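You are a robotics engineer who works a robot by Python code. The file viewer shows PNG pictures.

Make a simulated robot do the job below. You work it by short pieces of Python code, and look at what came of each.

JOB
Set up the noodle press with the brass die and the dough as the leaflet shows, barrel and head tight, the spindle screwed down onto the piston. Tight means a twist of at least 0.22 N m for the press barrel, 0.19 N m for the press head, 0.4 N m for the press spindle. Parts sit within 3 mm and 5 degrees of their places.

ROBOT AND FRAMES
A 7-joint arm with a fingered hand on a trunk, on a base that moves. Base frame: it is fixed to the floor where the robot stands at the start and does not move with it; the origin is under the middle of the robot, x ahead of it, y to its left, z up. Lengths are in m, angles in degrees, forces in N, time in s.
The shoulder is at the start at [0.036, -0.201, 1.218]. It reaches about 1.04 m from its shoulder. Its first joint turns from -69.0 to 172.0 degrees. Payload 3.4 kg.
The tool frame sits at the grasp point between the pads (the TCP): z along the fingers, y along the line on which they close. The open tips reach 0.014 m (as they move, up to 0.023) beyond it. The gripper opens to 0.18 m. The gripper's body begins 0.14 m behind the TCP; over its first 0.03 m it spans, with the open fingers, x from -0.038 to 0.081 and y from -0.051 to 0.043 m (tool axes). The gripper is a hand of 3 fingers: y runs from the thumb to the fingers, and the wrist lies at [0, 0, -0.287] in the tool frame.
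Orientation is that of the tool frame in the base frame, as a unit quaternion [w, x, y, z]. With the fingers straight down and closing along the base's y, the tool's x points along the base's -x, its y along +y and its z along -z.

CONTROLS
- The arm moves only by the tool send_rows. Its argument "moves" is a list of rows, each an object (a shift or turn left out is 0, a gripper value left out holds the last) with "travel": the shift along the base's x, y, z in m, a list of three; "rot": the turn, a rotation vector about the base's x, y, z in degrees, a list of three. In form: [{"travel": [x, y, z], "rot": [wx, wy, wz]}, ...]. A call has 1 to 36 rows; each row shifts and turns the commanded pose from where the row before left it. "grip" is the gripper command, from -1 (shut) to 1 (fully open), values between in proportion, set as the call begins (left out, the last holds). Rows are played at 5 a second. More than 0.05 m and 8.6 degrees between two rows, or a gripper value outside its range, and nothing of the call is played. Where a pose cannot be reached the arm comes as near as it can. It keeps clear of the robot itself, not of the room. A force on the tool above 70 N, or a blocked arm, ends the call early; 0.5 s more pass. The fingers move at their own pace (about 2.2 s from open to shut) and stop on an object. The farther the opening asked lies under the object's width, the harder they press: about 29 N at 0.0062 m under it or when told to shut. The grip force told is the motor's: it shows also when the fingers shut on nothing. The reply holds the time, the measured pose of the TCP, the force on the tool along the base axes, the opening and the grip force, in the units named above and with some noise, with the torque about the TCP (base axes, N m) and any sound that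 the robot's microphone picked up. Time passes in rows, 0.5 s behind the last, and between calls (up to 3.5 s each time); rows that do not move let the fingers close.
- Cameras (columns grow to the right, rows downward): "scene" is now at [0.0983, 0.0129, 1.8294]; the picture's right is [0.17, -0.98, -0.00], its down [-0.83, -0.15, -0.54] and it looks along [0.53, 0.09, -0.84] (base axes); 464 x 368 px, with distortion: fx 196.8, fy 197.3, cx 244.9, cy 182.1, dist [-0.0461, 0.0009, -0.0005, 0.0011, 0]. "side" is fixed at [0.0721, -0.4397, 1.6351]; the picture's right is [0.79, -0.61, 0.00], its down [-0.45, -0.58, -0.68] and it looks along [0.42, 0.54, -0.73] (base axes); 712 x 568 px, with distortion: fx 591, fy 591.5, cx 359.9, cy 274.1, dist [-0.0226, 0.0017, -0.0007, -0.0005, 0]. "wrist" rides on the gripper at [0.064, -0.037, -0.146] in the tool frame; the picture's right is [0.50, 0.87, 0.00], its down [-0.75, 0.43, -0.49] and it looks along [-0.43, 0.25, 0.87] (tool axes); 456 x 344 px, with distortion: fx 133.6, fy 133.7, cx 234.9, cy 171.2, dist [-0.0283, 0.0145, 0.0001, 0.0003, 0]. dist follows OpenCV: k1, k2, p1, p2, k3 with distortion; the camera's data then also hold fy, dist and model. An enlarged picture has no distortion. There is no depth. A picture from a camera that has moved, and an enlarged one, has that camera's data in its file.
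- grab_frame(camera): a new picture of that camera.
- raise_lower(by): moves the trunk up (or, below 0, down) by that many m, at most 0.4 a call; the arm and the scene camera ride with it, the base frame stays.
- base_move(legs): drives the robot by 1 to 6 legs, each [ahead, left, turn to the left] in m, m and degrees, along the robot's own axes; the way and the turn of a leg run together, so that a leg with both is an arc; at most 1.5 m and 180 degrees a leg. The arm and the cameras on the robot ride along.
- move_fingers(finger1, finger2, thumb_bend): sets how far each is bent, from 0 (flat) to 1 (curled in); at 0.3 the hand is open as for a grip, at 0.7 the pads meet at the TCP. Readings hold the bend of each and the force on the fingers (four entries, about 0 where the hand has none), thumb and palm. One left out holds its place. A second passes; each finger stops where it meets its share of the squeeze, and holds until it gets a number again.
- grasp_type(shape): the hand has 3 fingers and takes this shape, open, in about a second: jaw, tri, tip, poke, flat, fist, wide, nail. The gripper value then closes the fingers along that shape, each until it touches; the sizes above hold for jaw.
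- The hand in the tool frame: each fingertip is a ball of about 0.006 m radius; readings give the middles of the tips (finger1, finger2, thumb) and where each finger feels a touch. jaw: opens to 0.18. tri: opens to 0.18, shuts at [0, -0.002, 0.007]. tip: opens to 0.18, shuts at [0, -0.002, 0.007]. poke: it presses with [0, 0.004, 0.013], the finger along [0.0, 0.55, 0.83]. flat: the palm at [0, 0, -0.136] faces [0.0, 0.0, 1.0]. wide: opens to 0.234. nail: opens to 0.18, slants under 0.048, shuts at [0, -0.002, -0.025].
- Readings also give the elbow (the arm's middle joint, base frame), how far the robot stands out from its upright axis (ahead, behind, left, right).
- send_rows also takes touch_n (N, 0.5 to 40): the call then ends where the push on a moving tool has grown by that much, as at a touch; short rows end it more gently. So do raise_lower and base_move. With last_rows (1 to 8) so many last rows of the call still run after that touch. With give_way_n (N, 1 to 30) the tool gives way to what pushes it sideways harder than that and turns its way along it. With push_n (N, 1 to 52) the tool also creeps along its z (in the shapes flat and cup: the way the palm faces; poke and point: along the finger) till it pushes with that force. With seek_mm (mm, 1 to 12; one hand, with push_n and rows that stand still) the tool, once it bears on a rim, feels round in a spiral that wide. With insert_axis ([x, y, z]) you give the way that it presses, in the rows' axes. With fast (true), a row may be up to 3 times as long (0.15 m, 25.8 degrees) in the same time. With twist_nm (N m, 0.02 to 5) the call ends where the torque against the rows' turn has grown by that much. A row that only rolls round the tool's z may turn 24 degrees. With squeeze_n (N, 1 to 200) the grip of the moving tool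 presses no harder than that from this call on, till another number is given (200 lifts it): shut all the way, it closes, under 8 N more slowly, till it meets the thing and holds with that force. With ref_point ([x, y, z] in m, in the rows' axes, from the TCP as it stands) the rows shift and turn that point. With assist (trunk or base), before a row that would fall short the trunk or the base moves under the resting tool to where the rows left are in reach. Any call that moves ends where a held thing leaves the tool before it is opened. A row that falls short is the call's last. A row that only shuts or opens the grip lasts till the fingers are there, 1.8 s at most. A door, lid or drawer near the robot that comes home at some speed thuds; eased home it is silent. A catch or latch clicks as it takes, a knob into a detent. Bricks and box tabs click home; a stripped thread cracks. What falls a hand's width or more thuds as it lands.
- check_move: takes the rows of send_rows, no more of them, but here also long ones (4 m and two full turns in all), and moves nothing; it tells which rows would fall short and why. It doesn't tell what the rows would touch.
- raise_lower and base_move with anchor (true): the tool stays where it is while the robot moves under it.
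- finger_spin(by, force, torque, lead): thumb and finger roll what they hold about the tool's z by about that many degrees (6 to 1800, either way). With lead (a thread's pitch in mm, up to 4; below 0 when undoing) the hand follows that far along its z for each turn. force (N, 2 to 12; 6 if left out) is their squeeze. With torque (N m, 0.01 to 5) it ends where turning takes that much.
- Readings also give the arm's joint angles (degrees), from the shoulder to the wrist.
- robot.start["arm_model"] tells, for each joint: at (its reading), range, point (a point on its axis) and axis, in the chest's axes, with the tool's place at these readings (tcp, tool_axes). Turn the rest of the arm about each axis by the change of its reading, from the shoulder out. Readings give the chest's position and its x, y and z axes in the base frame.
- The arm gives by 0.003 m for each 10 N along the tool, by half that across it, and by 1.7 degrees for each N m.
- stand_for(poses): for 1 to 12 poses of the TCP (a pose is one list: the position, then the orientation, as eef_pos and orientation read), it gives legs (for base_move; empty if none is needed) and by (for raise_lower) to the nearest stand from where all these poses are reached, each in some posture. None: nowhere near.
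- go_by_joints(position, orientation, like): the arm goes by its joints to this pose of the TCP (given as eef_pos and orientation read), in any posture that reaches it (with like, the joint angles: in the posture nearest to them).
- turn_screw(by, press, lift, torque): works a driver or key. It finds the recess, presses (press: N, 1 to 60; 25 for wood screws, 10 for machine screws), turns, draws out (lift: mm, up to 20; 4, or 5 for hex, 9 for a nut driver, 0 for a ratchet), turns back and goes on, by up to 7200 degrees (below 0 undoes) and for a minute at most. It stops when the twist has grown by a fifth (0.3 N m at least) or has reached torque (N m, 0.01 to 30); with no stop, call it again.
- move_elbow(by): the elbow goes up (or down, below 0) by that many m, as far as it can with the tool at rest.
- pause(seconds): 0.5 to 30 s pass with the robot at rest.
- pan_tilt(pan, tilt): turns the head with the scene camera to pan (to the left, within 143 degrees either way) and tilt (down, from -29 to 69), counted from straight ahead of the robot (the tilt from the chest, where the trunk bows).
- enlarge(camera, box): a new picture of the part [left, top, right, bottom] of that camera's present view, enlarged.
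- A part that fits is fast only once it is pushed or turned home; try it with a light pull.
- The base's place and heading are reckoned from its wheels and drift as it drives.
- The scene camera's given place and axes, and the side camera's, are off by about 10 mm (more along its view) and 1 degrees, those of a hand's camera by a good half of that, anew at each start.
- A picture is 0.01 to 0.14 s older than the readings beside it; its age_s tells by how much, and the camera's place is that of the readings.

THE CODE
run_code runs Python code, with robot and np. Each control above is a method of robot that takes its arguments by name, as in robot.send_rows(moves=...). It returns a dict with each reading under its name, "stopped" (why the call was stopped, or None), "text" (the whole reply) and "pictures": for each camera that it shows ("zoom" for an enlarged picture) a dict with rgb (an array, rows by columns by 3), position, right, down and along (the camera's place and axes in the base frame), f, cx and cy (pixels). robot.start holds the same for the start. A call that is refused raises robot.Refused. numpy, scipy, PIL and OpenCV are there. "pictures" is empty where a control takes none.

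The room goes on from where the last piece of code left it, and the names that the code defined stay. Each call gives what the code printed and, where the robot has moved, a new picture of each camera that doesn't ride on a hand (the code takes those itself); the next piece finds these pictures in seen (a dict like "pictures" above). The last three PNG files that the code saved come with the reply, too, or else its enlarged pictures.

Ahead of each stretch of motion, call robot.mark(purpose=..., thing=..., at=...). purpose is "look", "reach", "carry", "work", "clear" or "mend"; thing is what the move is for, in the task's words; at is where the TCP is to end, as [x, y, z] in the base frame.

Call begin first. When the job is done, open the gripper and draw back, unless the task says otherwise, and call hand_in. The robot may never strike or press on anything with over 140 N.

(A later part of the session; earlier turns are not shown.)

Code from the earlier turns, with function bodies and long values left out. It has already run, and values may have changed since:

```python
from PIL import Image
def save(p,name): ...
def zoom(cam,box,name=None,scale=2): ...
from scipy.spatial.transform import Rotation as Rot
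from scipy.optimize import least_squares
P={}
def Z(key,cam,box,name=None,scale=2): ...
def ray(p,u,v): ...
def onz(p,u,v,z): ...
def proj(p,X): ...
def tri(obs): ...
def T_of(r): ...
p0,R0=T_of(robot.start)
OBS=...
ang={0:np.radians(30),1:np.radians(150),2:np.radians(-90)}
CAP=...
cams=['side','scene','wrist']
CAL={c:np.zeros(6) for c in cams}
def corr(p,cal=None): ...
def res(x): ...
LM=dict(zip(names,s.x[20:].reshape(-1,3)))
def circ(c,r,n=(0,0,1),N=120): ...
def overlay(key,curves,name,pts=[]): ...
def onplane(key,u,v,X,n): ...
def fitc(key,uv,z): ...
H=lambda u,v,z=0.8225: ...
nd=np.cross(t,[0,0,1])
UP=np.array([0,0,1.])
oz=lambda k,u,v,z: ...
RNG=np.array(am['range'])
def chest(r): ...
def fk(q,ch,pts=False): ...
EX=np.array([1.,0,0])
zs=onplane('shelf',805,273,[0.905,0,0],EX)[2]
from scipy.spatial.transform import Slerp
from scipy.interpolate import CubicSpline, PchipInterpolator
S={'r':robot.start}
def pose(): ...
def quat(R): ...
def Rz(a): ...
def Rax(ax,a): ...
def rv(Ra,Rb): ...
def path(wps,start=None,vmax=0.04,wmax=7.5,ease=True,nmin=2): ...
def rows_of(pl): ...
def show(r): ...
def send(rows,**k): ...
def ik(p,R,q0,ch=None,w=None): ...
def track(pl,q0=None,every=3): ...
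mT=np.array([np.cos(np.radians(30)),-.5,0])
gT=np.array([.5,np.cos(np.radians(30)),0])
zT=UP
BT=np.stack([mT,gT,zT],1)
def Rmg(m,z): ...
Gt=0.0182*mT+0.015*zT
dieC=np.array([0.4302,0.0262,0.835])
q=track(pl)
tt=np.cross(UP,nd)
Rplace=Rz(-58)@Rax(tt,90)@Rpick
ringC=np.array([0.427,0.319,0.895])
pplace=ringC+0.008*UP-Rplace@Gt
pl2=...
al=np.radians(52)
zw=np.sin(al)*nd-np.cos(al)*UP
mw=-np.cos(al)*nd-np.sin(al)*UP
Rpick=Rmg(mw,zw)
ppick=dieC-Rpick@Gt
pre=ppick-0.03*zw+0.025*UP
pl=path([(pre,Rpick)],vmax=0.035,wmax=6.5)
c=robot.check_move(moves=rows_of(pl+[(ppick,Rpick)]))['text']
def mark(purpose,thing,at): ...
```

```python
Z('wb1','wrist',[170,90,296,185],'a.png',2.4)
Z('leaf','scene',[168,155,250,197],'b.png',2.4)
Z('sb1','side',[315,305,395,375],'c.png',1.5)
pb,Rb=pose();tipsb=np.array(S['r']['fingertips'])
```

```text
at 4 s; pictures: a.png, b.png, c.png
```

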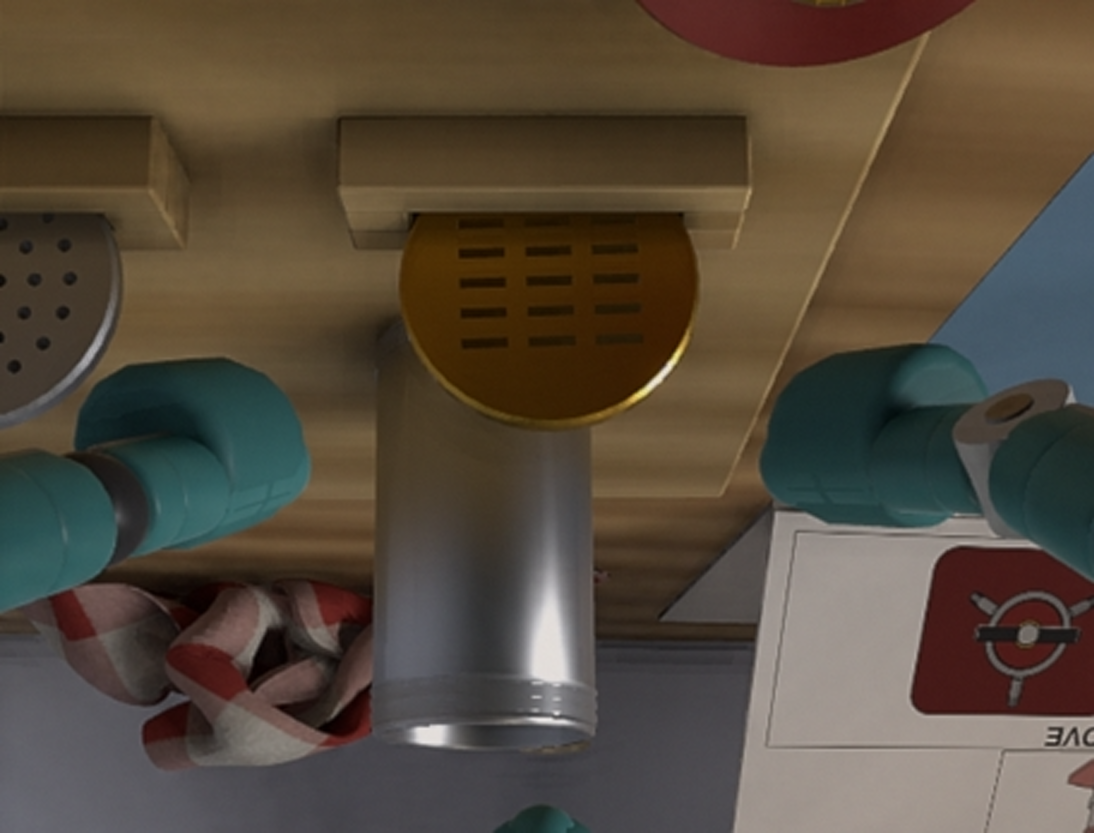

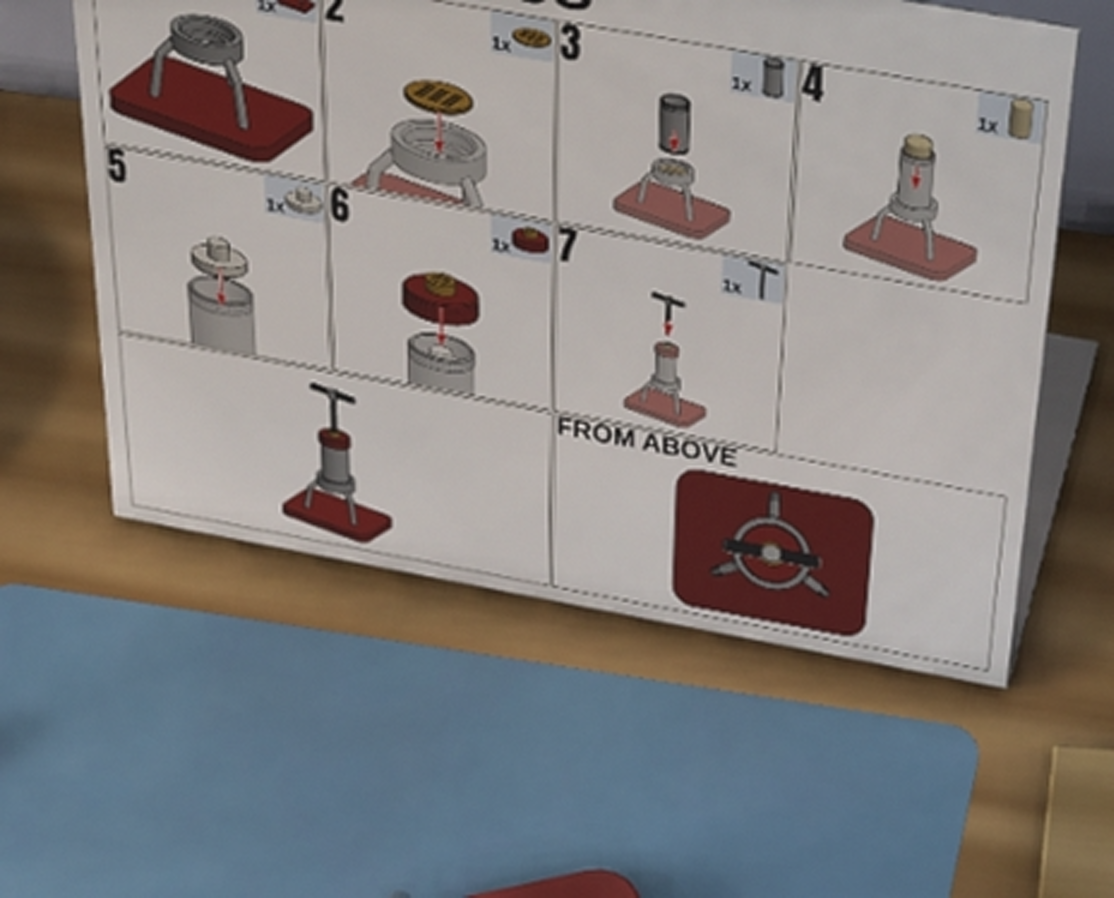

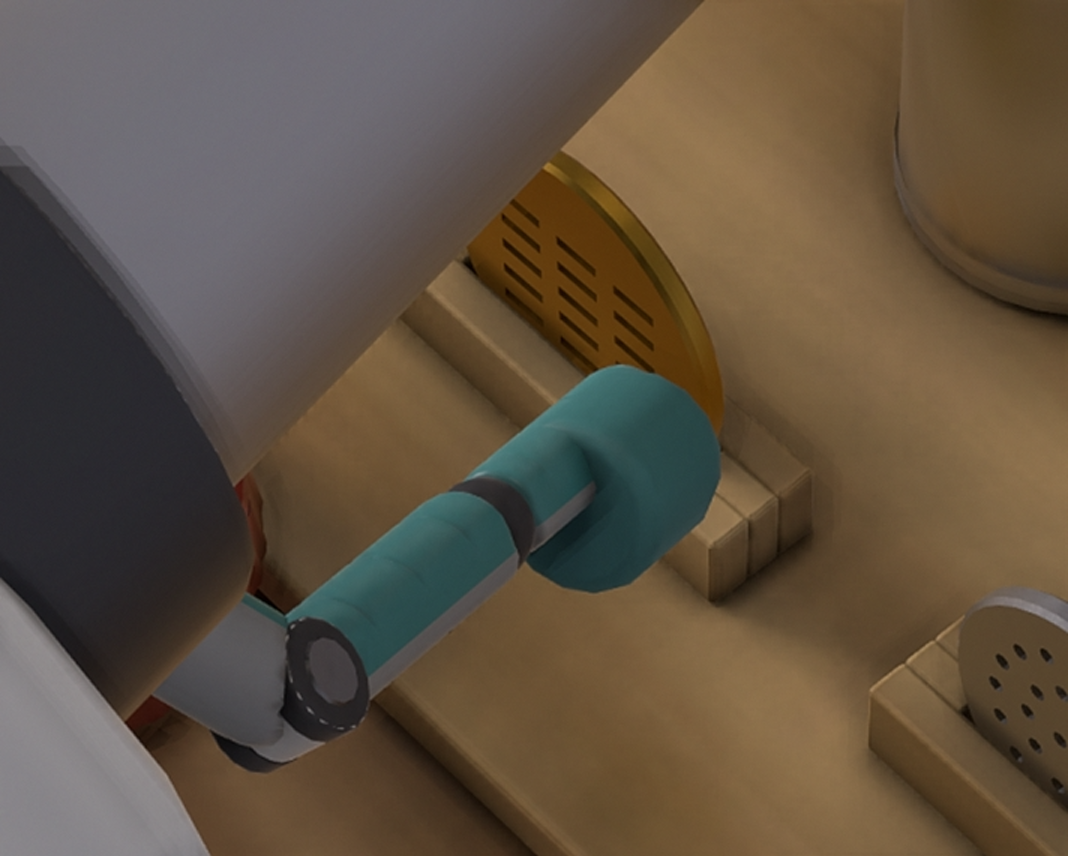

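```python
Z('wb2','wrist',[215,10,335,100],'a.png',2)
Z('wb3','wrist',[45,95,175,195],'b.png',2)
Z('wb4','wrist',[240,105,456,265],'c.png',2.4)
```

```text
at 4 s; pictures: a.png, b.png, c.png
```

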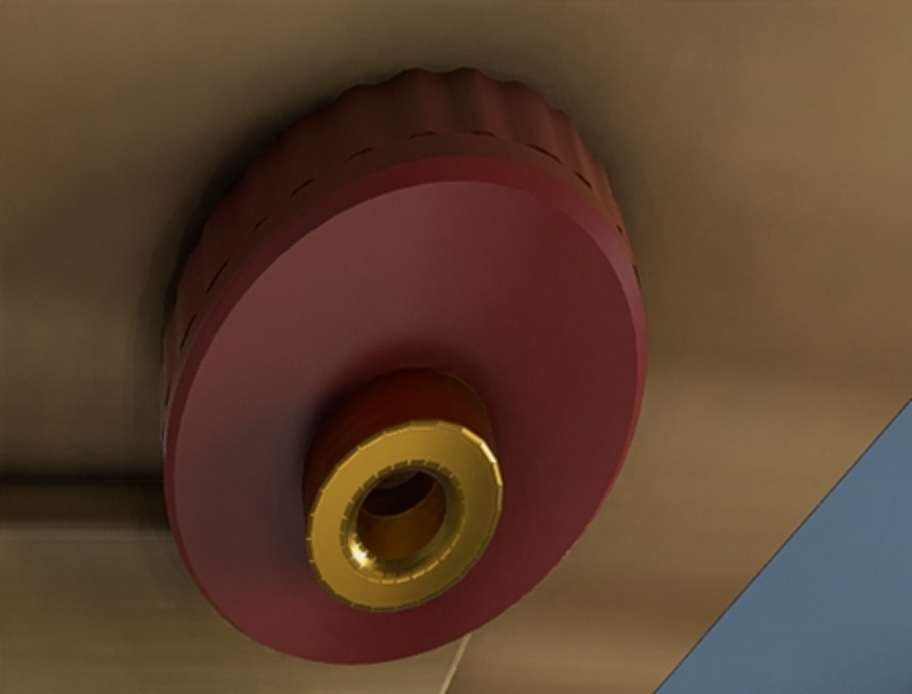

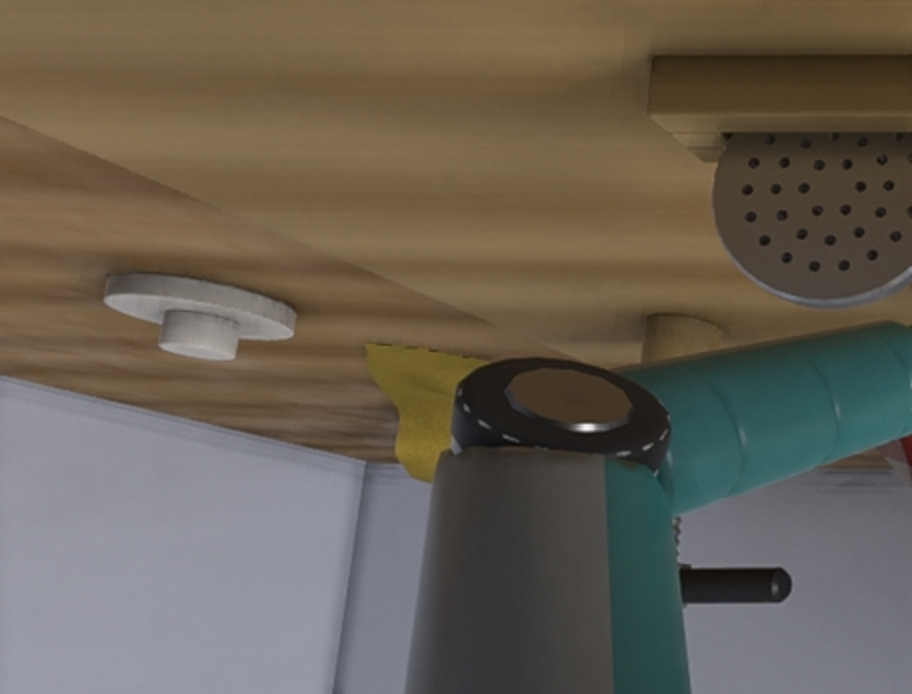

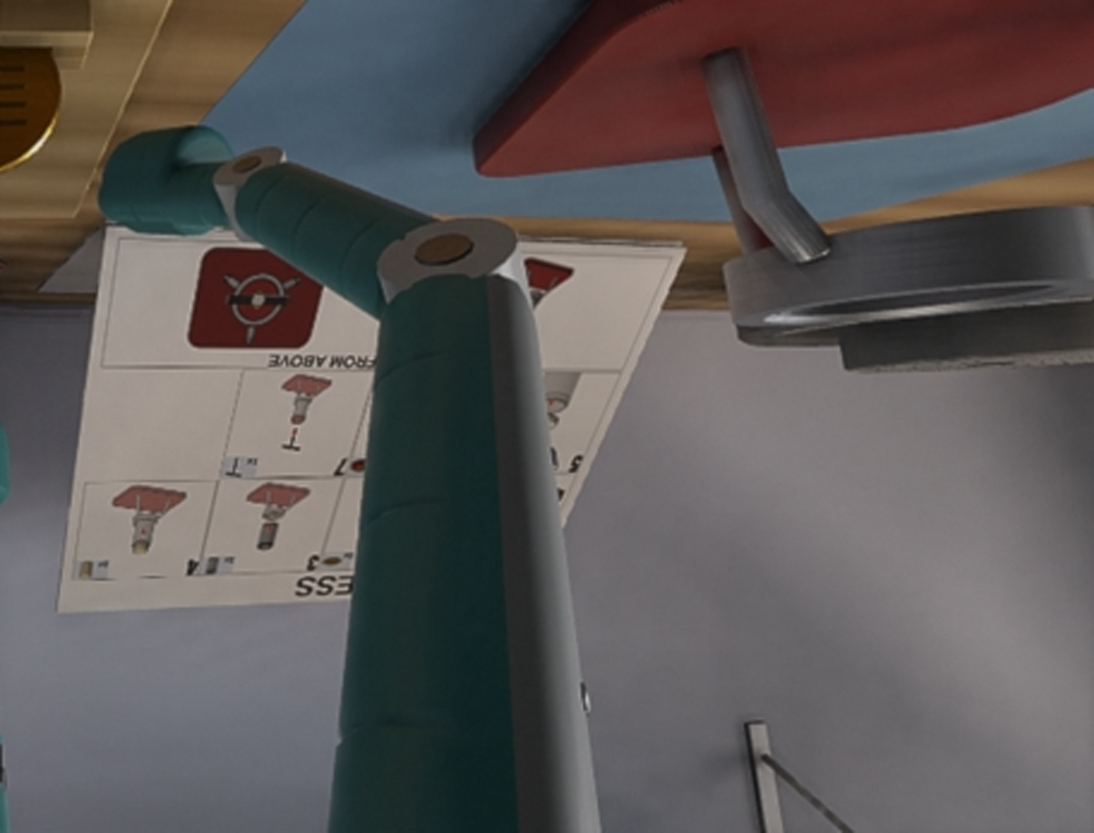

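```python
OBS['hR']+=[('wb1',339,186),('sb1',710,541)];OBS['hL']+=[('wb1',751,186)]
OBS['bFL']+=[('wb1',722,495)];OBS['lBR']+=[('wb1',773,507),('leaf',1007,686)]
OBS['lTR']+=[('wb4',57,613),('leaf',1078,30)]
OBS['lbase']=[('wb1',660,620),('sd3',448,371),('leaf',1098,342)]
OBS['lBL']=[('wb4',686,246),('leaf',114,516),('w3',108,371)]
OBS['head']+=[('wb2',404,520)];OBS['piston']+=[('wb3',197,351)];OBS['cloth']+=[('wb3',366,346)]
OBS['barrel']+=[('wb1',485,735)];OBS['legR']+=[('wb4',724,57)]
OBS['h2R']=[('wb3',650,115),('sd1',824,783),('sc2',692,457)]
OBS['h2L']=[('wb1',151,186),('sb1',870,693),('die_c',746,444)]
OBS['hRb']=[('wb1',341,118),('die_s',697,792),('sb1',712,602)]
OBS['slit']=[('wb1',552,341),('die_s',506,308)]
OBS['lcen']=[('wb1',1028,634),('leaf',771,552),('w4',320,396),('sd5',400,518)]
CAPS=[(k,u,v,i,p0,R0,np.array(robot.start['fingertips'])[i]) for k,u,v,i in CAP]
CAPS+=[('wb1',193,453,2,pb,Rb,tipsb[2]),('wb1',873,435,0,pb,Rb,tipsb[0]),('sb1',620,478,2,pb,Rb,tipsb[2])]
def grp(k): 
    return (P[k]['cam'],tuple(np.round(np.array(P[k]['position'])/0.02).astype(int)))
def ba(verbose=True):
    global LM,CAPO
    names=list(OBS)
    X0=np.array([tri([(corr(P[k]),u,v) for k,u,v in OBS[n]])[0] for n in names])
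    keys=sorted({k for n in names for k,_,_ in OBS[n]}|{c[0] for c in CAPS})
    def res(x):
        cal={c:x[6*i:6*i+6] for i,c in enumerate(cams)}
        cap=x[18:20];X=x[20:].reshape(-1,3);out=[]
        Q={k:corr(P[k],cal) for k in keys}
        for n,Xi in zip(names,X):
            for k,u,v in OBS[n]:
                q=Q[k];dist=np.linalg.norm(Xi-q['position'])
                out+=list((proj(q,Xi)[0]-[u,v])/np.hypot(1.5,0.0003*q['f']/dist))
        for k,u,v,i,pp,RR,tp in CAPS:
            Xi=pp+RR@(tp+np.array([cap[0]*np.cos(ang[i]),cap[0]*np.sin(ang[i]),cap[1]]))
            q=Q[k];dist=np.linalg.norm(Xi-q['position'])
            out+=list((proj(q,Xi)[0]-[u,v])/np.hypot(2,0.001*q['f']/dist))
        for c in cams:
            s=0.55 if c=='wrist' else 1
            out+=list(cal[c][:3]/(np.array([.007,.007,.012])*s))+list(cal[c][3:]/(np.radians(.7)*s))
        out+=[(cap[0]-.004)/.005,(cap[1]+0.006)/.005]
        return np.array(out)
    s=least_squares(res,np.r_[np.concatenate([CAL[c] for c in cams]),.004,-.006,X0.ravel()],loss='soft_l1',x_scale=1e-3)
    cov=np.linalg.inv(s.jac.T@s.jac);sd=np.sqrt(np.diag(cov))
    for i,c in enumerate(cams): CAL[c]=s.x[6*i:6*i+6];print(c,CAL[c][:3],np.degrees(CAL[c][3:]),'sd',sd[6*i:6*i+3])
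    CAPO=s.x[18:20];print('cap',CAPO,'rms',np.sqrt(np.mean(s.fun**2)))
    LM=dict(zip(names,s.x[20:].reshape(-1,3)))
    if verbose:
        for j,n in enumerate(names): print(n,LM[n],sd[20+3*j:23+3*j],np.round([np.linalg.norm(proj(corr(P[k]),LM[n])[0]-[u,v]) for k,u,v in OBS[n]],1))
        print(s.fun[-20-2*len(CAPS):-20].round(1))
ba()
```

```text
side [-0.0023  0.0086  0.0022] [-0.6369 -0.2387 -0.1323] sd [0.003  0.0037 0.0017]
scene [0.0069 0.0046 0.003 ] [-0.9263 -0.4193  0.5273] sd [0.0023 0.0038 0.0016]
wrist [ 0.0002  0.0058 -0.0037] [-0.0062  0.4241  0.5709] sd [0.0007 0.0013 0.0007]
cap [ 0.005 -0.008] rms 0.7613705949120128
hole [0.369  0.6676 0.8319] [0.0023 0.0032 0.0032] [0.5 0.5 0.4]
peg [0.4532 0.6696 0.8989] [0.0023 0.0033 0.0031] [1.2 1.  1.4]
pin [0.4535 0.7295 0.8598] [0.0026 0.0036 0.0033] [0.1 0.1 0.2]
mill [0.6704 0.7943 0.885 ] [0.0033 0.0039 0.0035] [0.7 0.3 0.8]
tray1 [0.3315 0.6482 0.8093] [0.0024 0.0033 0.0034] [0.4 3.6 1.8]
tray2 [0.4906 0.6544 0.8054] [0.0031 0.0049 0.0045] [0.5 0.9]
bFL [0.6091 0.1018 0.8097] [0.0015 0.0009 0.0014] [1.  1.5 1.7 1.1]
bNR [ 0.401  -0.2724  0.8084] [0.0013 0.0012 0.0016] [1.4 2. ]
lTR [0.785  0.12   1.0651] [0.0013 0.0012 0.0017] [0.2 1.2 0.6 0.7]
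lBR [0.6383 0.128  0.8042] [0.0016 0.0009 0.0014] [0.9 0.9 0.7 0.6]
spindle [ 0.5883 -0.189   0.9146] [0.0013 0.001  0.0011] [1.1 2.3]
piston [ 0.5957 -0.3586  0.8207] [0.0011 0.0012 0.001 ] [0.4 0.9 0.2]
barrel [0.5073 0.0192 0.9048] [0.001  0.0007 0.001 ] [0.9 0.5 0.6]
head [0.3495 0.056  0.8329] [0.0011 0.0007 0.0014] [0.6 0.5 0.1]
nut1 [0.3476 0.1148 0.463 ] [0.0026 0.0018 0.0041] [0.6 0.3 0.9]
nut2 [0.3471 0.0605 0.4626] [0.0025 0.0017 0.0038] [0.5 0.2 0.8]
hole2 [0.3477 0.1672 0.4683] [0.0027 0.0019 0.0042] [0.2 0.7 0.7]
ring [0.4238 0.3185 0.8993] [0.002  0.0013 0.0034] [0.6 0.6]
hR [ 0.4199 -0.0068  0.8243] [0.001  0.0007 0.0012] [1.4 3.  1.9 5.1]
hL [0.4146 0.0615 0.8241] [0.0011 0.0007 0.0012] [1.9 1.9 0.6]
cloth [ 0.6427 -0.3449  0.8017] [0.0013 0.0013 0.001 ] [1.1 0.9 1.3 0.2]
dough [0.8439 0.062  0.8688] [0.003  0.0019 0.0031] [0.2 0.5]
legL [0.3794 0.3543 0.8188] [0.0016 0.0013 0.0018] [1.2 1.6]
legR [0.4176 0.2619 0.8215] [0.0013 0.0008 0.0013] [0.6 0.5 0.2]
lbase [0.828  0.1185 0.8031] [0.0019 0.0012 0.0019] [0.8 0.6 0.7]
lBL [0.6574 0.5456 0.8062] [0.0023 0.0018 0.0024] [0.9 0.9 0.5]
h2R [ 0.428  -0.1056  0.8244] [0.0011 0.0008 0.0012] [1.5 2.4 8. ]
h2L [ 0.4223 -0.0376  0.8237] [0.001  0.0007 0.0011] [0.8 1.4 2.5]
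hRb [ 0.4201 -0.0069  0.8112] [0.0011 0.0007 0.0012] [1.7 1.4 1. ]
slit [0.4242 0.0287 0.8479] [0.001  0.0007 0.0012] [0. 0.]
lcen [0.6644 0.2356 0.8453] [0.0016 0.001  0.0015] [0.3 0.3 0.2 0.4]
[-1.5  0.8  0.8 -0.5  1.4  0.7 -0.3  0.3  1.3  0.  -0.2 -1.8 -0.5  0.1  0.5  0.   2.   2.3 -3.3  3.8 -1.3 -2.7]
at 4 s; pictures: none, as the robot has not moved
```

```python
OBS['h2R']=[('wb3',650,115),('sd1',824,783)]
LEVEL=[('bFL','bNR'),('hR','hL'),('hR','h2R'),('hL','h2L'),('legL','legR'),('lBR','lBL'),('tray1','tray2'),('nut1','nut2')]
def ba(verbose=True):
    global LM,CAPO
    names=list(OBS);ix={n:i for i,n in enumerate(names)}
    X0=np.array([tri([(corr(P[k]),u,v) for k,u,v in OBS[n]])[0] for n in names])
    keys=sorted({k for n in names for k,_,_ in OBS[n]}|{c[0] for c in CAPS})
    def res(x):
        cal={c:x[6*i:6*i+6] for i,c in enumerate(cams)}
        cap=x[18:20];X=x[20:].reshape(-1,3);out=[]
        Q={k:corr(P[k],cal) for k in keys}
        for a,b in LEVEL: out.append((X[ix[a],2]-X[ix[b],2])/0.0003)
        for n,Xi in zip(names,X):
            for k,u,v in OBS[n]:
                q=Q[k];dist=np.linalg.norm(Xi-q['position'])
                out+=list((proj(q,Xi)[0]-[u,v])/np.hypot(1.2,0.0003*q['f']/dist))
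        for k,u,v,i,pp,RR,tp in CAPS:
            Xi=pp+RR@(tp+np.array([cap[0]*np.cos(ang[i]),cap[0]*np.sin(ang[i]),cap[1]]))
            q=Q[k];dist=np.linalg.norm(Xi-q['position'])
            out+=list((proj(q,Xi)[0]-[u,v])/np.hypot(2,0.002*q['f']/dist))
        for c in cams:
            s=0.55 if c=='wrist' else 1
            out+=list(cal[c][:3]/(np.array([.007,.007,.012])*s))+list(cal[c][3:]/(np.radians(.7)*s))
        out+=[(cap[0]-.004)/.005,(cap[1]+0.006)/.005]
        return np.array(out)
    s=least_squares(res,np.r_[np.concatenate([CAL[c] for c in cams]),.004,-.006,X0.ravel()],loss='soft_l1',x_scale=1e-3)
    cov=np.linalg.inv(s.jac.T@s.jac);sd=np.sqrt(np.diag(cov))
    for i,c in enumerate(cams): CAL[c]=s.x[6*i:6*i+6];print(c,CAL[c][:3],np.degrees(CAL[c][3:]),'sd',sd[6*i:6*i+3])
    CAPO=s.x[18:20];print('cap',CAPO,'rms',np.sqrt(np.mean(s.fun**2)))
    LM=dict(zip(names,s.x[20:].reshape(-1,3)))
    for j,n in enumerate(names):
        if verbose is True or (verbose and n in verbose): print(n,LM[n],sd[20+3*j:23+3*j],np.round([np.linalg.norm(proj(corr(P[k]),LM[n])[0]-[u,v]) for k,u,v in OBS[n]],1))
    print(s.fun[-20-2*len(CAPS):-20].round(1))
ba(['hR','hL','h2R','h2L','hRb','slit','ring','head','barrel','bFL','cloth','piston','dough','spindle','legR','lBR'])
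r1=np.array([np.cos(ang[0]),np.sin(ang[0]),0]);t1=np.cross(UP,r1)
for k,u,v,pp,RR in [('t2',405,280,p0,R0),('t2',575,525,p0,R0),('wb1',1010,405,pb,Rb),('wb4',443,249,pb,Rb)]:
    X=onplane(k,u,v,pp+RR@(-0.007*t1),RR@t1);Xt=RR.T@(X-pp);print(k,'rho',Xt@r1,'z',Xt[2])
t=LM['hL']-LM['h2R'];t[2]=0;t/=np.linalg.norm(t);nd=np.cross(t,UP);print(np.degrees(np.arctan2(nd[1],nd[0])))
F=LM['slit']
X=np.array([onplane('wb1',u,v,F,nd) for u,v in [(400,282),(699,275),(410,225),(690,222),(420,345),(684,335)]])
Y=np.c_[X@t,X[:,2]];A=np.c_[2*Y,np.ones(len(Y))];s=np.linalg.lstsq(A,(Y**2).sum(1),rcond=None)[0];print(s[:2],2*np.sqrt(s[2]+s[0]**2+s[1]**2))
print('face top',onplane('wb1',552,418,F,nd),'face offset',(F-LM['hR'])@nd,(F-LM['hL'])@nd)
```

```text
side [-0.0008  0.0068  0.0011] [-0.7811 -0.3365 -0.1582] sd [0.0028 0.0029 0.0017]
scene [0.0067 0.0024 0.0027] [-1.0732 -0.417   0.4169] sd [0.0022 0.0032 0.0015]
wrist [-0.0001  0.0052 -0.004 ] [0.0834 0.4736 0.4809] sd [0.0009 0.0012 0.0006]
cap [ 0.0055 -0.0074] rms 0.6245402731984986
bFL [0.6089 0.1018 0.8083] [0.0014 0.001  0.0011] [0.7 1.4 1.3 1.3]
lBR [0.6378 0.1279 0.8032] [0.0013 0.001  0.0013] [0.9 0.7 1.1 0.4]
spindle [ 0.5885 -0.1893  0.9141] [0.0012 0.0011 0.0011] [1.1 2.5]
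piston [ 0.5962 -0.3593  0.8201] [0.001  0.0013 0.001 ] [0.5 1.  0.1]
barrel [0.5073 0.0192 0.9038] [0.0009 0.0009 0.001 ] [1.2 0.8 0.7]
head [0.349  0.0556 0.8322] [0.0009 0.0009 0.0013] [0.6 0.4 0.3]
ring [0.423  0.3184 0.8984] [0.0017 0.0013 0.003 ] [0.1 0.1]
hR [ 0.4196 -0.007   0.8234] [0.0008 0.0009 0.0011] [1.4 4.  1.7 5.3]
hL [0.4141 0.0612 0.8232] [0.0009 0.0008 0.0011] [1.5 1.2 0.3]
cloth [ 0.6432 -0.3455  0.801 ] [0.0012 0.0014 0.001 ] [1.3 0.9 1.2 0.1]
dough [0.8441 0.0623 0.8673] [0.0025 0.0017 0.0026] [0.2 0.5]
legR [0.417  0.2618 0.8201] [0.0011 0.0009 0.0012] [0.2 0.5 0.6]
h2R [ 0.4276 -0.1058  0.8235] [0.0008 0.001  0.0011] [0.8 2.1]
h2L [ 0.4219 -0.038   0.8231] [0.0008 0.0009 0.0011] [0.3 2.  1.5]
hRb [ 0.4198 -0.0072  0.8103] [0.0009 0.0009 0.0012] [1.7 1.5 1.1]
slit [0.4239 0.0285 0.8471] [0.0009 0.0009 0.0012] [0.2 0.4]
[-0.6  0.6  0.8 -0.3  1.   0.6 -0.2  0.1  1.   0.  -0.  -0.6 -0.1  0.3  0.3  0.4  1.1  1.4 -1.5  2.3 -0.4 -1.5]
t2 rho 0.091150700180233 z -0.03069102709667939
t2 rho 0.0756276135446963 z -0.07840887004831067
wb1 rho 0.06570038689001394 z -0.022869621888287287
wb4 rho 0.07137049205059096 z -0.07395615050230873
4.629408168314011
[-0.006   0.8343] 0.051240129603130916
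face top [0.4239 0.0284 0.8607] face offset 0.007159185337521423 0.007073987411496325
at 4 s; pictures: none, as the robot has not moved
```

```python
def slant(tp): return np.radians(np.interp(np.hypot(tp[0],tp[1]),[0.0364,0.044,0.096],[42,35,-7]))
def capc(tp,i,cap):
    b=slant(tp);r=np.array([np.cos(ang[i]),np.sin(ang[i]),0])
    d=-np.sin(b)*r+np.cos(b)*UP;n=np.cos(b)*r+np.sin(b)*UP
    return tp+cap[0]*n+cap[1]*d
def ba(verbose=True):
    global LM,CAPO
    names=list(OBS);ix={n:i for i,n in enumerate(names)}
    X0=np.array([tri([(corr(P[k]),u,v) for k,u,v in OBS[n]])[0] for n in names])
    keys=sorted({k for n in names for k,_,_ in OBS[n]}|{c[0] for c in CAPS})
    def res(x):
        cal={c:x[6*i:6*i+6] for i,c in enumerate(cams)}
        cap=x[18:20];X=x[20:].reshape(-1,3);out=[]
        Q={k:corr(P[k],cal) for k in keys}
        for a,b in LEVEL: out.append((X[ix[a],2]-X[ix[b],2])/0.0003)
        for n,Xi in zip(names,X):
            for k,u,v in OBS[n]:
                q=Q[k];dist=np.linalg.norm(Xi-q['position'])
                out+=list((proj(q,Xi)[0]-[u,v])/np.hypot(1.2,0.0003*q['f']/dist))
        for k,u,v,i,pp,RR,tp in CAPS:
            Xi=pp+RR@capc(tp,i,cap)
            q=Q[k];dist=np.linalg.norm(Xi-q['position'])
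            out+=list((proj(q,Xi)[0]-[u,v])/np.hypot(2,0.001*q['f']/dist))
        for c in cams:
            s=0.55 if c=='wrist' else 1
            out+=list(cal[c][:3]/(np.array([.007,.007,.012])*s))+list(cal[c][3:]/(np.radians(.7)*s))
        out+=[(cap[0]-.004)/.005,(cap[1]+0.006)/.005]
        return np.array(out)
    s=least_squares(res,np.r_[np.concatenate([CAL[c] for c in cams]),.004,-.006,X0.ravel()],loss='soft_l1',x_scale=1e-3)
    cov=np.linalg.inv(s.jac.T@s.jac);sd=np.sqrt(np.diag(cov))
    for i,c in enumerate(cams): CAL[c]=s.x[6*i:6*i+6];print(c,CAL[c][:3],np.degrees(CAL[c][3:]),'sd',sd[6*i:6*i+3])
    CAPO=s.x[18:20];print('cap',CAPO,'rms',np.sqrt(np.mean(s.fun**2)))
    LM=dict(zip(names,s.x[20:].reshape(-1,3)))
    for j,n in enumerate(names):
        if verbose is True or (verbose and n in verbose): print(n,LM[n],sd[20+3*j:23+3*j],np.round([np.linalg.norm(proj(corr(P[k]),LM[n])[0]-[u,v]) for k,u,v in OBS[n]],1))
    print(s.fun[-20-2*len(CAPS):-20].round(1))
ba(['hR','hL','hRb','slit','ring','head','barrel','bFL','cloth','piston','dough','spindle'])
F=LM['slit']
X=np.array([onplane('wb1',u,v,F,nd) for u,v in [(400,282),(699,275),(410,225),(690,222),(420,345),(684,335),(552,421)]])
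Y=np.c_[X@t,X[:,2]];A=np.c_[2*Y,np.ones(len(Y))];s=np.linalg.lstsq(A,(Y**2).sum(1),rcond=None)[0];print(s[:2],2*np.sqrt(s[2]+s[0]**2+s[1]**2))
dieC=s[0]*t+s[1]*UP+(F@nd+0.002)*nd;print('die',dieC)
Gt=0.0182*mT+0.0073*zT
for a in [60,63,66]:
    al=np.radians(a);zw=np.sin(al)*nd-np.cos(al)*UP;mw=-np.cos(al)*nd-np.sin(al)*UP
    Rp=Rmg(mw,zw);pp=dieC-Rp@Gt
    pl=path([(pp,Rp)],vmax=0.015,wmax=3);print(a,pp);track(pl,every=10)
    print(robot.check_move(moves=rows_of(pl))['text'])
```

```text
side [-0.0013  0.0057  0.0003] [-0.8233 -0.2701 -0.1397] sd [0.0025 0.0023 0.0014]
scene [0.006  0.0016 0.0025] [-1.078  -0.3471  0.4404] sd [0.0019 0.0028 0.0013]
wrist [-0.0003  0.0055 -0.0036] [0.0579 0.412  0.4918] sd [0.0005 0.0008 0.0005]
cap [ 0.0049 -0.0085] rms 0.6033382807546633
bFL [0.6097 0.1014 0.8085] [0.0014 0.0007 0.0009] [0.7 1.4 1.3 1.7]
spindle [ 0.5892 -0.1898  0.9143] [0.0011 0.0008 0.0009] [1.2 2.7]
piston [ 0.5966 -0.3601  0.8204] [0.0009 0.001  0.0008] [0.2 1.  0.3]
barrel [0.5079 0.0188 0.9042] [0.0008 0.0005 0.0007] [1.3 0.8 0.8]
head [0.3496 0.0554 0.8324] [0.0008 0.0006 0.001 ] [0.5 0.5 0.4]
ring [0.424  0.3182 0.8981] [0.0016 0.001  0.0028] [0. 0.]
hR [ 0.4202 -0.0074  0.8236] [0.0008 0.0005 0.0007] [1.3 4.2 1.7 5.3]
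hL [0.4148 0.0609 0.8235] [0.0008 0.0005 0.0007] [1.5 1.  0.4]
cloth [ 0.6437 -0.3463  0.8012] [0.0011 0.0011 0.0008] [1.  0.9 1.5 0.2]
dough [0.8449 0.0616 0.8677] [0.0025 0.0016 0.0025] [0.3 0.6]
hRb [ 0.4204 -0.0075  0.8106] [0.0008 0.0006 0.0009] [1.8 1.6 1.2]
slit [0.4245 0.0282 0.8473] [0.0008 0.0005 0.0008] [0.2 0.3]
[-0.4  0.3 -0.1 -0.5  0.6 -0.2  0.2 -0.4  0.1  0.1 -0.3 -0.5  0.7  1.2  0.7  0.5 -0.1 -0.3 -0.2  1.2  1.6  0. ]
[-0.0064  0.8354] 0.0513642157065866
die [0.4265 0.0282 0.8354]
60 [0.4293 0.0284 0.8548]
0 [ 108.   -3. -120.  138. -137.   99.  -97.] elbow [ 0.41 -0.15  1.3 ] wrist [0.18 0.   1.08]  
6 [ 100.  -10. -131.  131. -149.  105.  -91.] elbow [ 0.41 -0.11  1.25] wrist [0.18 0.01 1.  ]  
every row is in reach
fingertips at the last pose, as now bent (base frame): [[0.423, 0.067, 0.832], [0.459, 0.031, 0.889], [0.429, -0.009, 0.832]]
63 [0.4282 0.0283 0.8549]
0 [ 108.   -3. -120.  138. -137.   99.  -97.] elbow [ 0.41 -0.15  1.3 ] wrist [0.18 0.   1.08]  
6 [  99.  -12. -133.  131. -150.  109.  -89.] elbow [ 0.41 -0.1   1.24] wrist [0.17 0.01 0.99]  
every row is in reach
fingertips at the last pose, as now bent (base frame): [[0.424, 0.066, 0.832], [0.457, 0.031, 0.89], [0.429, -0.009, 0.832]]
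66 [0.4272 0.0282 0.855 ]
0 [ 108.   -3. -120.  138. -137.   99.  -97.] elbow [ 0.41 -0.15  1.3 ] wrist [0.18 0.   1.08]  
7 [  97.  -14. -135.  130. -152.  112.  -88.] elbow [ 0.4  -0.09  1.22] wrist [0.17 0.01 0.97]  
every row is in reach
fingertips at the last pose, as now bent (base frame): [[0.424, 0.067, 0.832], [0.454, 0.031, 0.892], [0.429, -0.009, 0.832]]
at 4 s; pictures: scene, side
```

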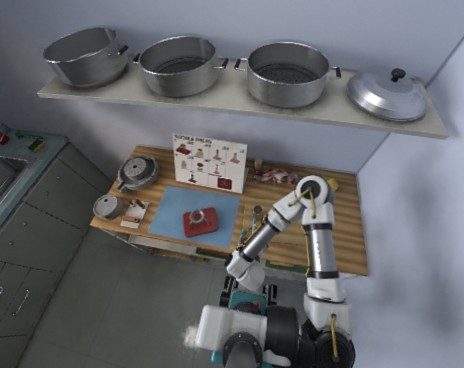

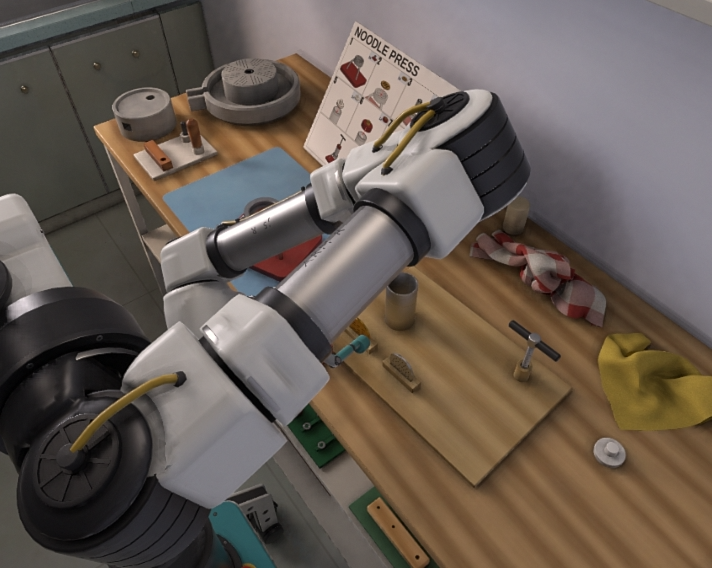

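```python
al=np.radians(63);zw=np.sin(al)*nd-np.cos(al)*UP;mw=-np.cos(al)*nd-np.sin(al)*UP
Rpick=Rmg(mw,zw);ppick=dieC+0.0005*UP-Rpick@Gt
pl=path([(ppick,Rpick)],vmax=0.012,wmax=2.5)
mark('reach','brass die',ppick)
r=send(rows_of(pl),grip=0.069/0.09-1,touch_n=3)
print(r['fingertips'],r['bend'])
def tipsw(r=None):
    r=r or S['r'];p,R=T_of(r);return np.array(r['fingertips'])@R.T+p
tw=tipsw();print(tw,'rel die (n,t,up)',(tw-dieC)@np.stack([nd,t,UP],1))
Z('wc1','wrist',[185,95,285,170],None,2.4)
overlay('wc1',[circ(dieC-0.002*nd,0.0256,nd)],'a.png',list(tw)+[LM['hR'],LM['hL'],LM['slit']])
Z('sc_1','side',[325,305,395,370],None,1.5)
overlay('sc_1',[circ(dieC-0.002*nd,0.0256,nd)],'b.png',list(tw))
```

```text
t 6.6 stop: None | p [0.4298 0.0292 0.8553] z [ 0.886  0.078 -0.458] yaw -9.8 | F [0.4, -0.6, -0.7] T [-0.03, -0.04, 0.01] | gap 0.0671 0.1 ff [0.0, 0.0, 0.0, 0.0, 0.0, 0.0] | q [99.6, -12.1, -132.5, 131.1, -149.9, 108.3, -89.2]
[[0.0352, 0.0195, 0.008], [-0.0353, 0.0198, 0.0081], [0.0, -0.04, 0.0078]] [0.55, 0.55, 0.55]
[[ 0.4244  0.0634  0.8333]
 [ 0.4555  0.0309  0.8876]
 [ 0.4306 -0.0055  0.8339]] rel die (n,t,up) [[ 0.0008  0.0353 -0.0021]
 [ 0.0291  0.0004  0.0522]
 [ 0.0014 -0.0339 -0.0015]]
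at 7 s; pictures: scene, side, a.png, b.png
```

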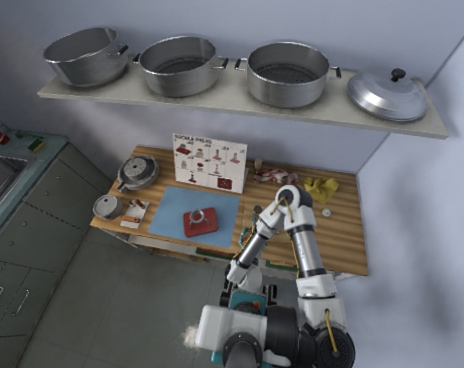

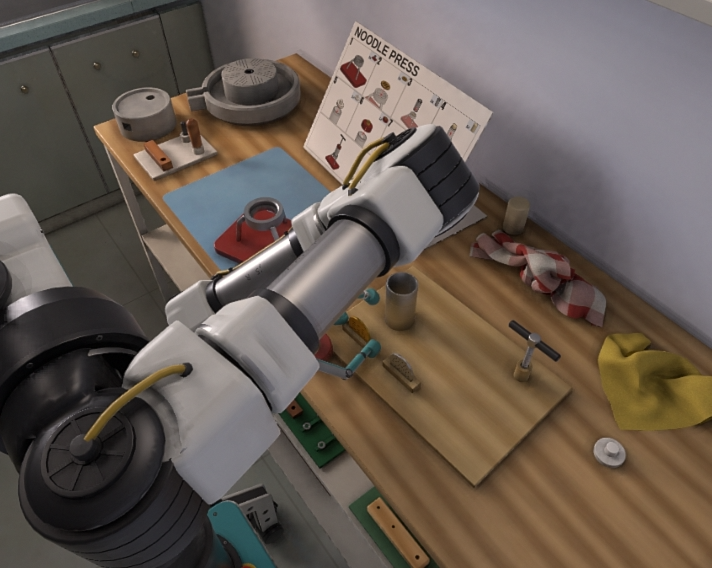

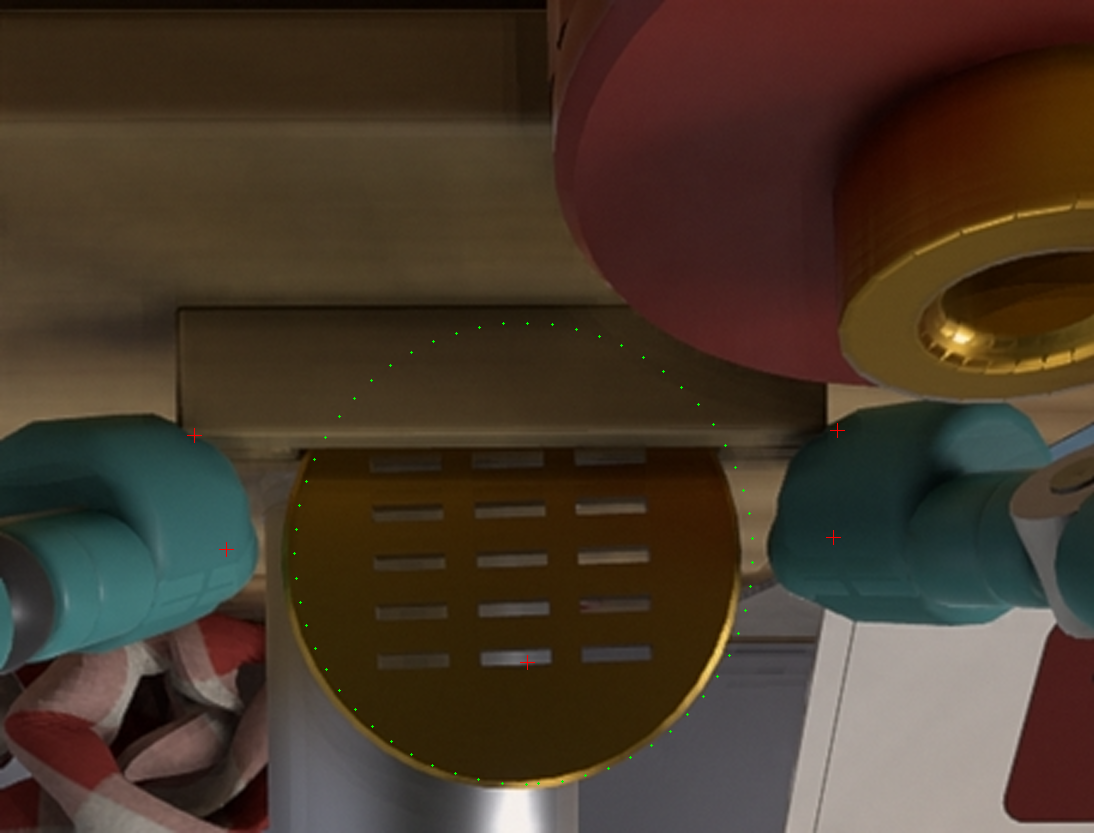

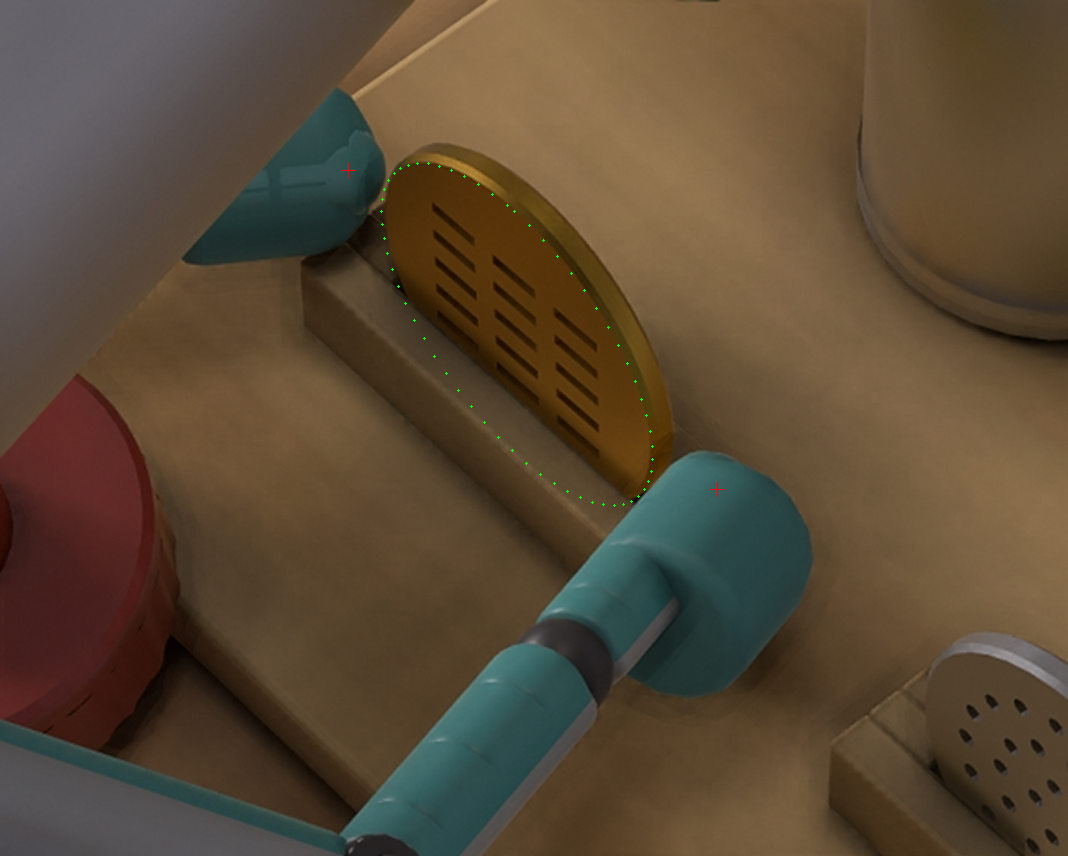

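```python
def camT(p): 
    M=np.stack([p['right'],p['down'],p['along']],1);U,_,Vt=np.linalg.svd(M);return np.array(p['position']),U@Vt
for k in ['w1','w2','w3','w4','t2','wb1','wb2','wb3','wb4','wc1']: print(k,P[k]['position'],P[k]['along'])
c0,M0=camT(P['w1']);MT=(R0.T@(c0-p0),R0.T@M0);print(MT)
def toolfrom(p):
    c,M=camT(p);R=M@MT[1].T;return c-R@MT[0],R
print(toolfrom(P['wb1'])[0],pb,rv(Rb,toolfrom(P['wb1'])[1]))
print(toolfrom(P['wc1'])[0],pose()[0],rv(pose()[1],toolfrom(P['wc1'])[1]))
for i in range(3):
    r=robot.grab_frame(camera='wrist');print(toolfrom(r['pictures']['wrist'])[0],[k for k in r])
print(r['text'])
```

```text
w1 [0.1959 0.2169 1.2527] [ 0.4243  0.248  -0.8709]
w2 [0.1959 0.2169 1.2527] [ 0.4243  0.248  -0.8709]
w3 [0.1959 0.2169 1.2527] [ 0.4243  0.248  -0.8709]
w4 [0.1959 0.2169 1.2527] [ 0.4243  0.248  -0.8709]
t2 [0.1959 0.2169 1.2527] [ 0.4243  0.248  -0.8709]
wb1 [0.2448 0.0132 0.9317] [ 0.9857  0.0844 -0.1458]
wb2 [0.2448 0.0132 0.9317] [ 0.9857  0.0844 -0.1458]
wb3 [0.2448 0.0132 0.9317] [ 0.9857  0.0844 -0.1458]
wb4 [0.2448 0.0132 0.9317] [ 0.9857  0.0844 -0.1458]
wc1 [0.2658 0.016  0.8557] [0.9957 0.0837 0.0395]
(array([ 0.0645, -0.0354, -0.1437]), array([[ 0.5006, -0.7535, -0.4261],
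       [ 0.8657,  0.4349,  0.248 ],
       [-0.0016, -0.493 ,  0.87  ]]))
[0.4029 0.0249 0.9014] [0.4043 0.0244 0.9023] [ 0.0862  0.1435 -0.1433]
[0.4268 0.0277 0.8552] [0.4298 0.0292 0.8553] [-0.007   0.0159 -0.2938]
[0.4268 0.0277 0.8552] ['stopped', 'text', 'taken', 'pictures']
[0.4268 0.0277 0.8552] ['stopped', 'text', 'taken', 'pictures']
[0.4268 0.0277 0.8552] ['stopped', 'text', 'taken', 'pictures']
taken
at 7 s; pictures: none, as the robot has not moved
```

```python
for i in range(3):
    r=robot.pause(seconds=0.5);w=robot.grab_frame(camera='wrist')['pictures']['wrist']
    print(r['time_s'],r['eef_pos'],r['orientation'],fk(r['joint angles'],chest(r))[0],w['position'],r['fingertips'],r['finger_gap'],r['chest position'])
```

```text
7.1 [0.4297, 0.0293, 0.8549] [0.496, 0.186, 0.834, 0.158] [0.4267 0.0295 0.8569] [0.2657 0.0161 0.8555] [[0.0352, 0.0195, 0.008], [-0.0353, 0.0198, 0.0081], [0.0, -0.04, 0.0078]] 0.0671 [0.0195, -0.001, 1.2195]
7.6 [0.4297, 0.0293, 0.855] [0.496, 0.186, 0.834, 0.158] [0.4265 0.0303 0.8572] [0.2656 0.0161 0.8555] [[0.0352, 0.0195, 0.008], [-0.0353, 0.0198, 0.0081], [0.0, -0.04, 0.0078]] 0.0671 [0.0195, -0.0009, 1.2195]
8.1 [0.4297, 0.0293, 0.855] [0.496, 0.186, 0.834, 0.158] [0.4265 0.0303 0.8572] [0.2657 0.0161 0.8555] [[0.0352, 0.0195, 0.008], [-0.0353, 0.0198, 0.0081], [0.0, -0.04, 0.0078]] 0.0671 [0.0195, -0.0009, 1.2195]
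at 8 s; pictures: scene, side
```

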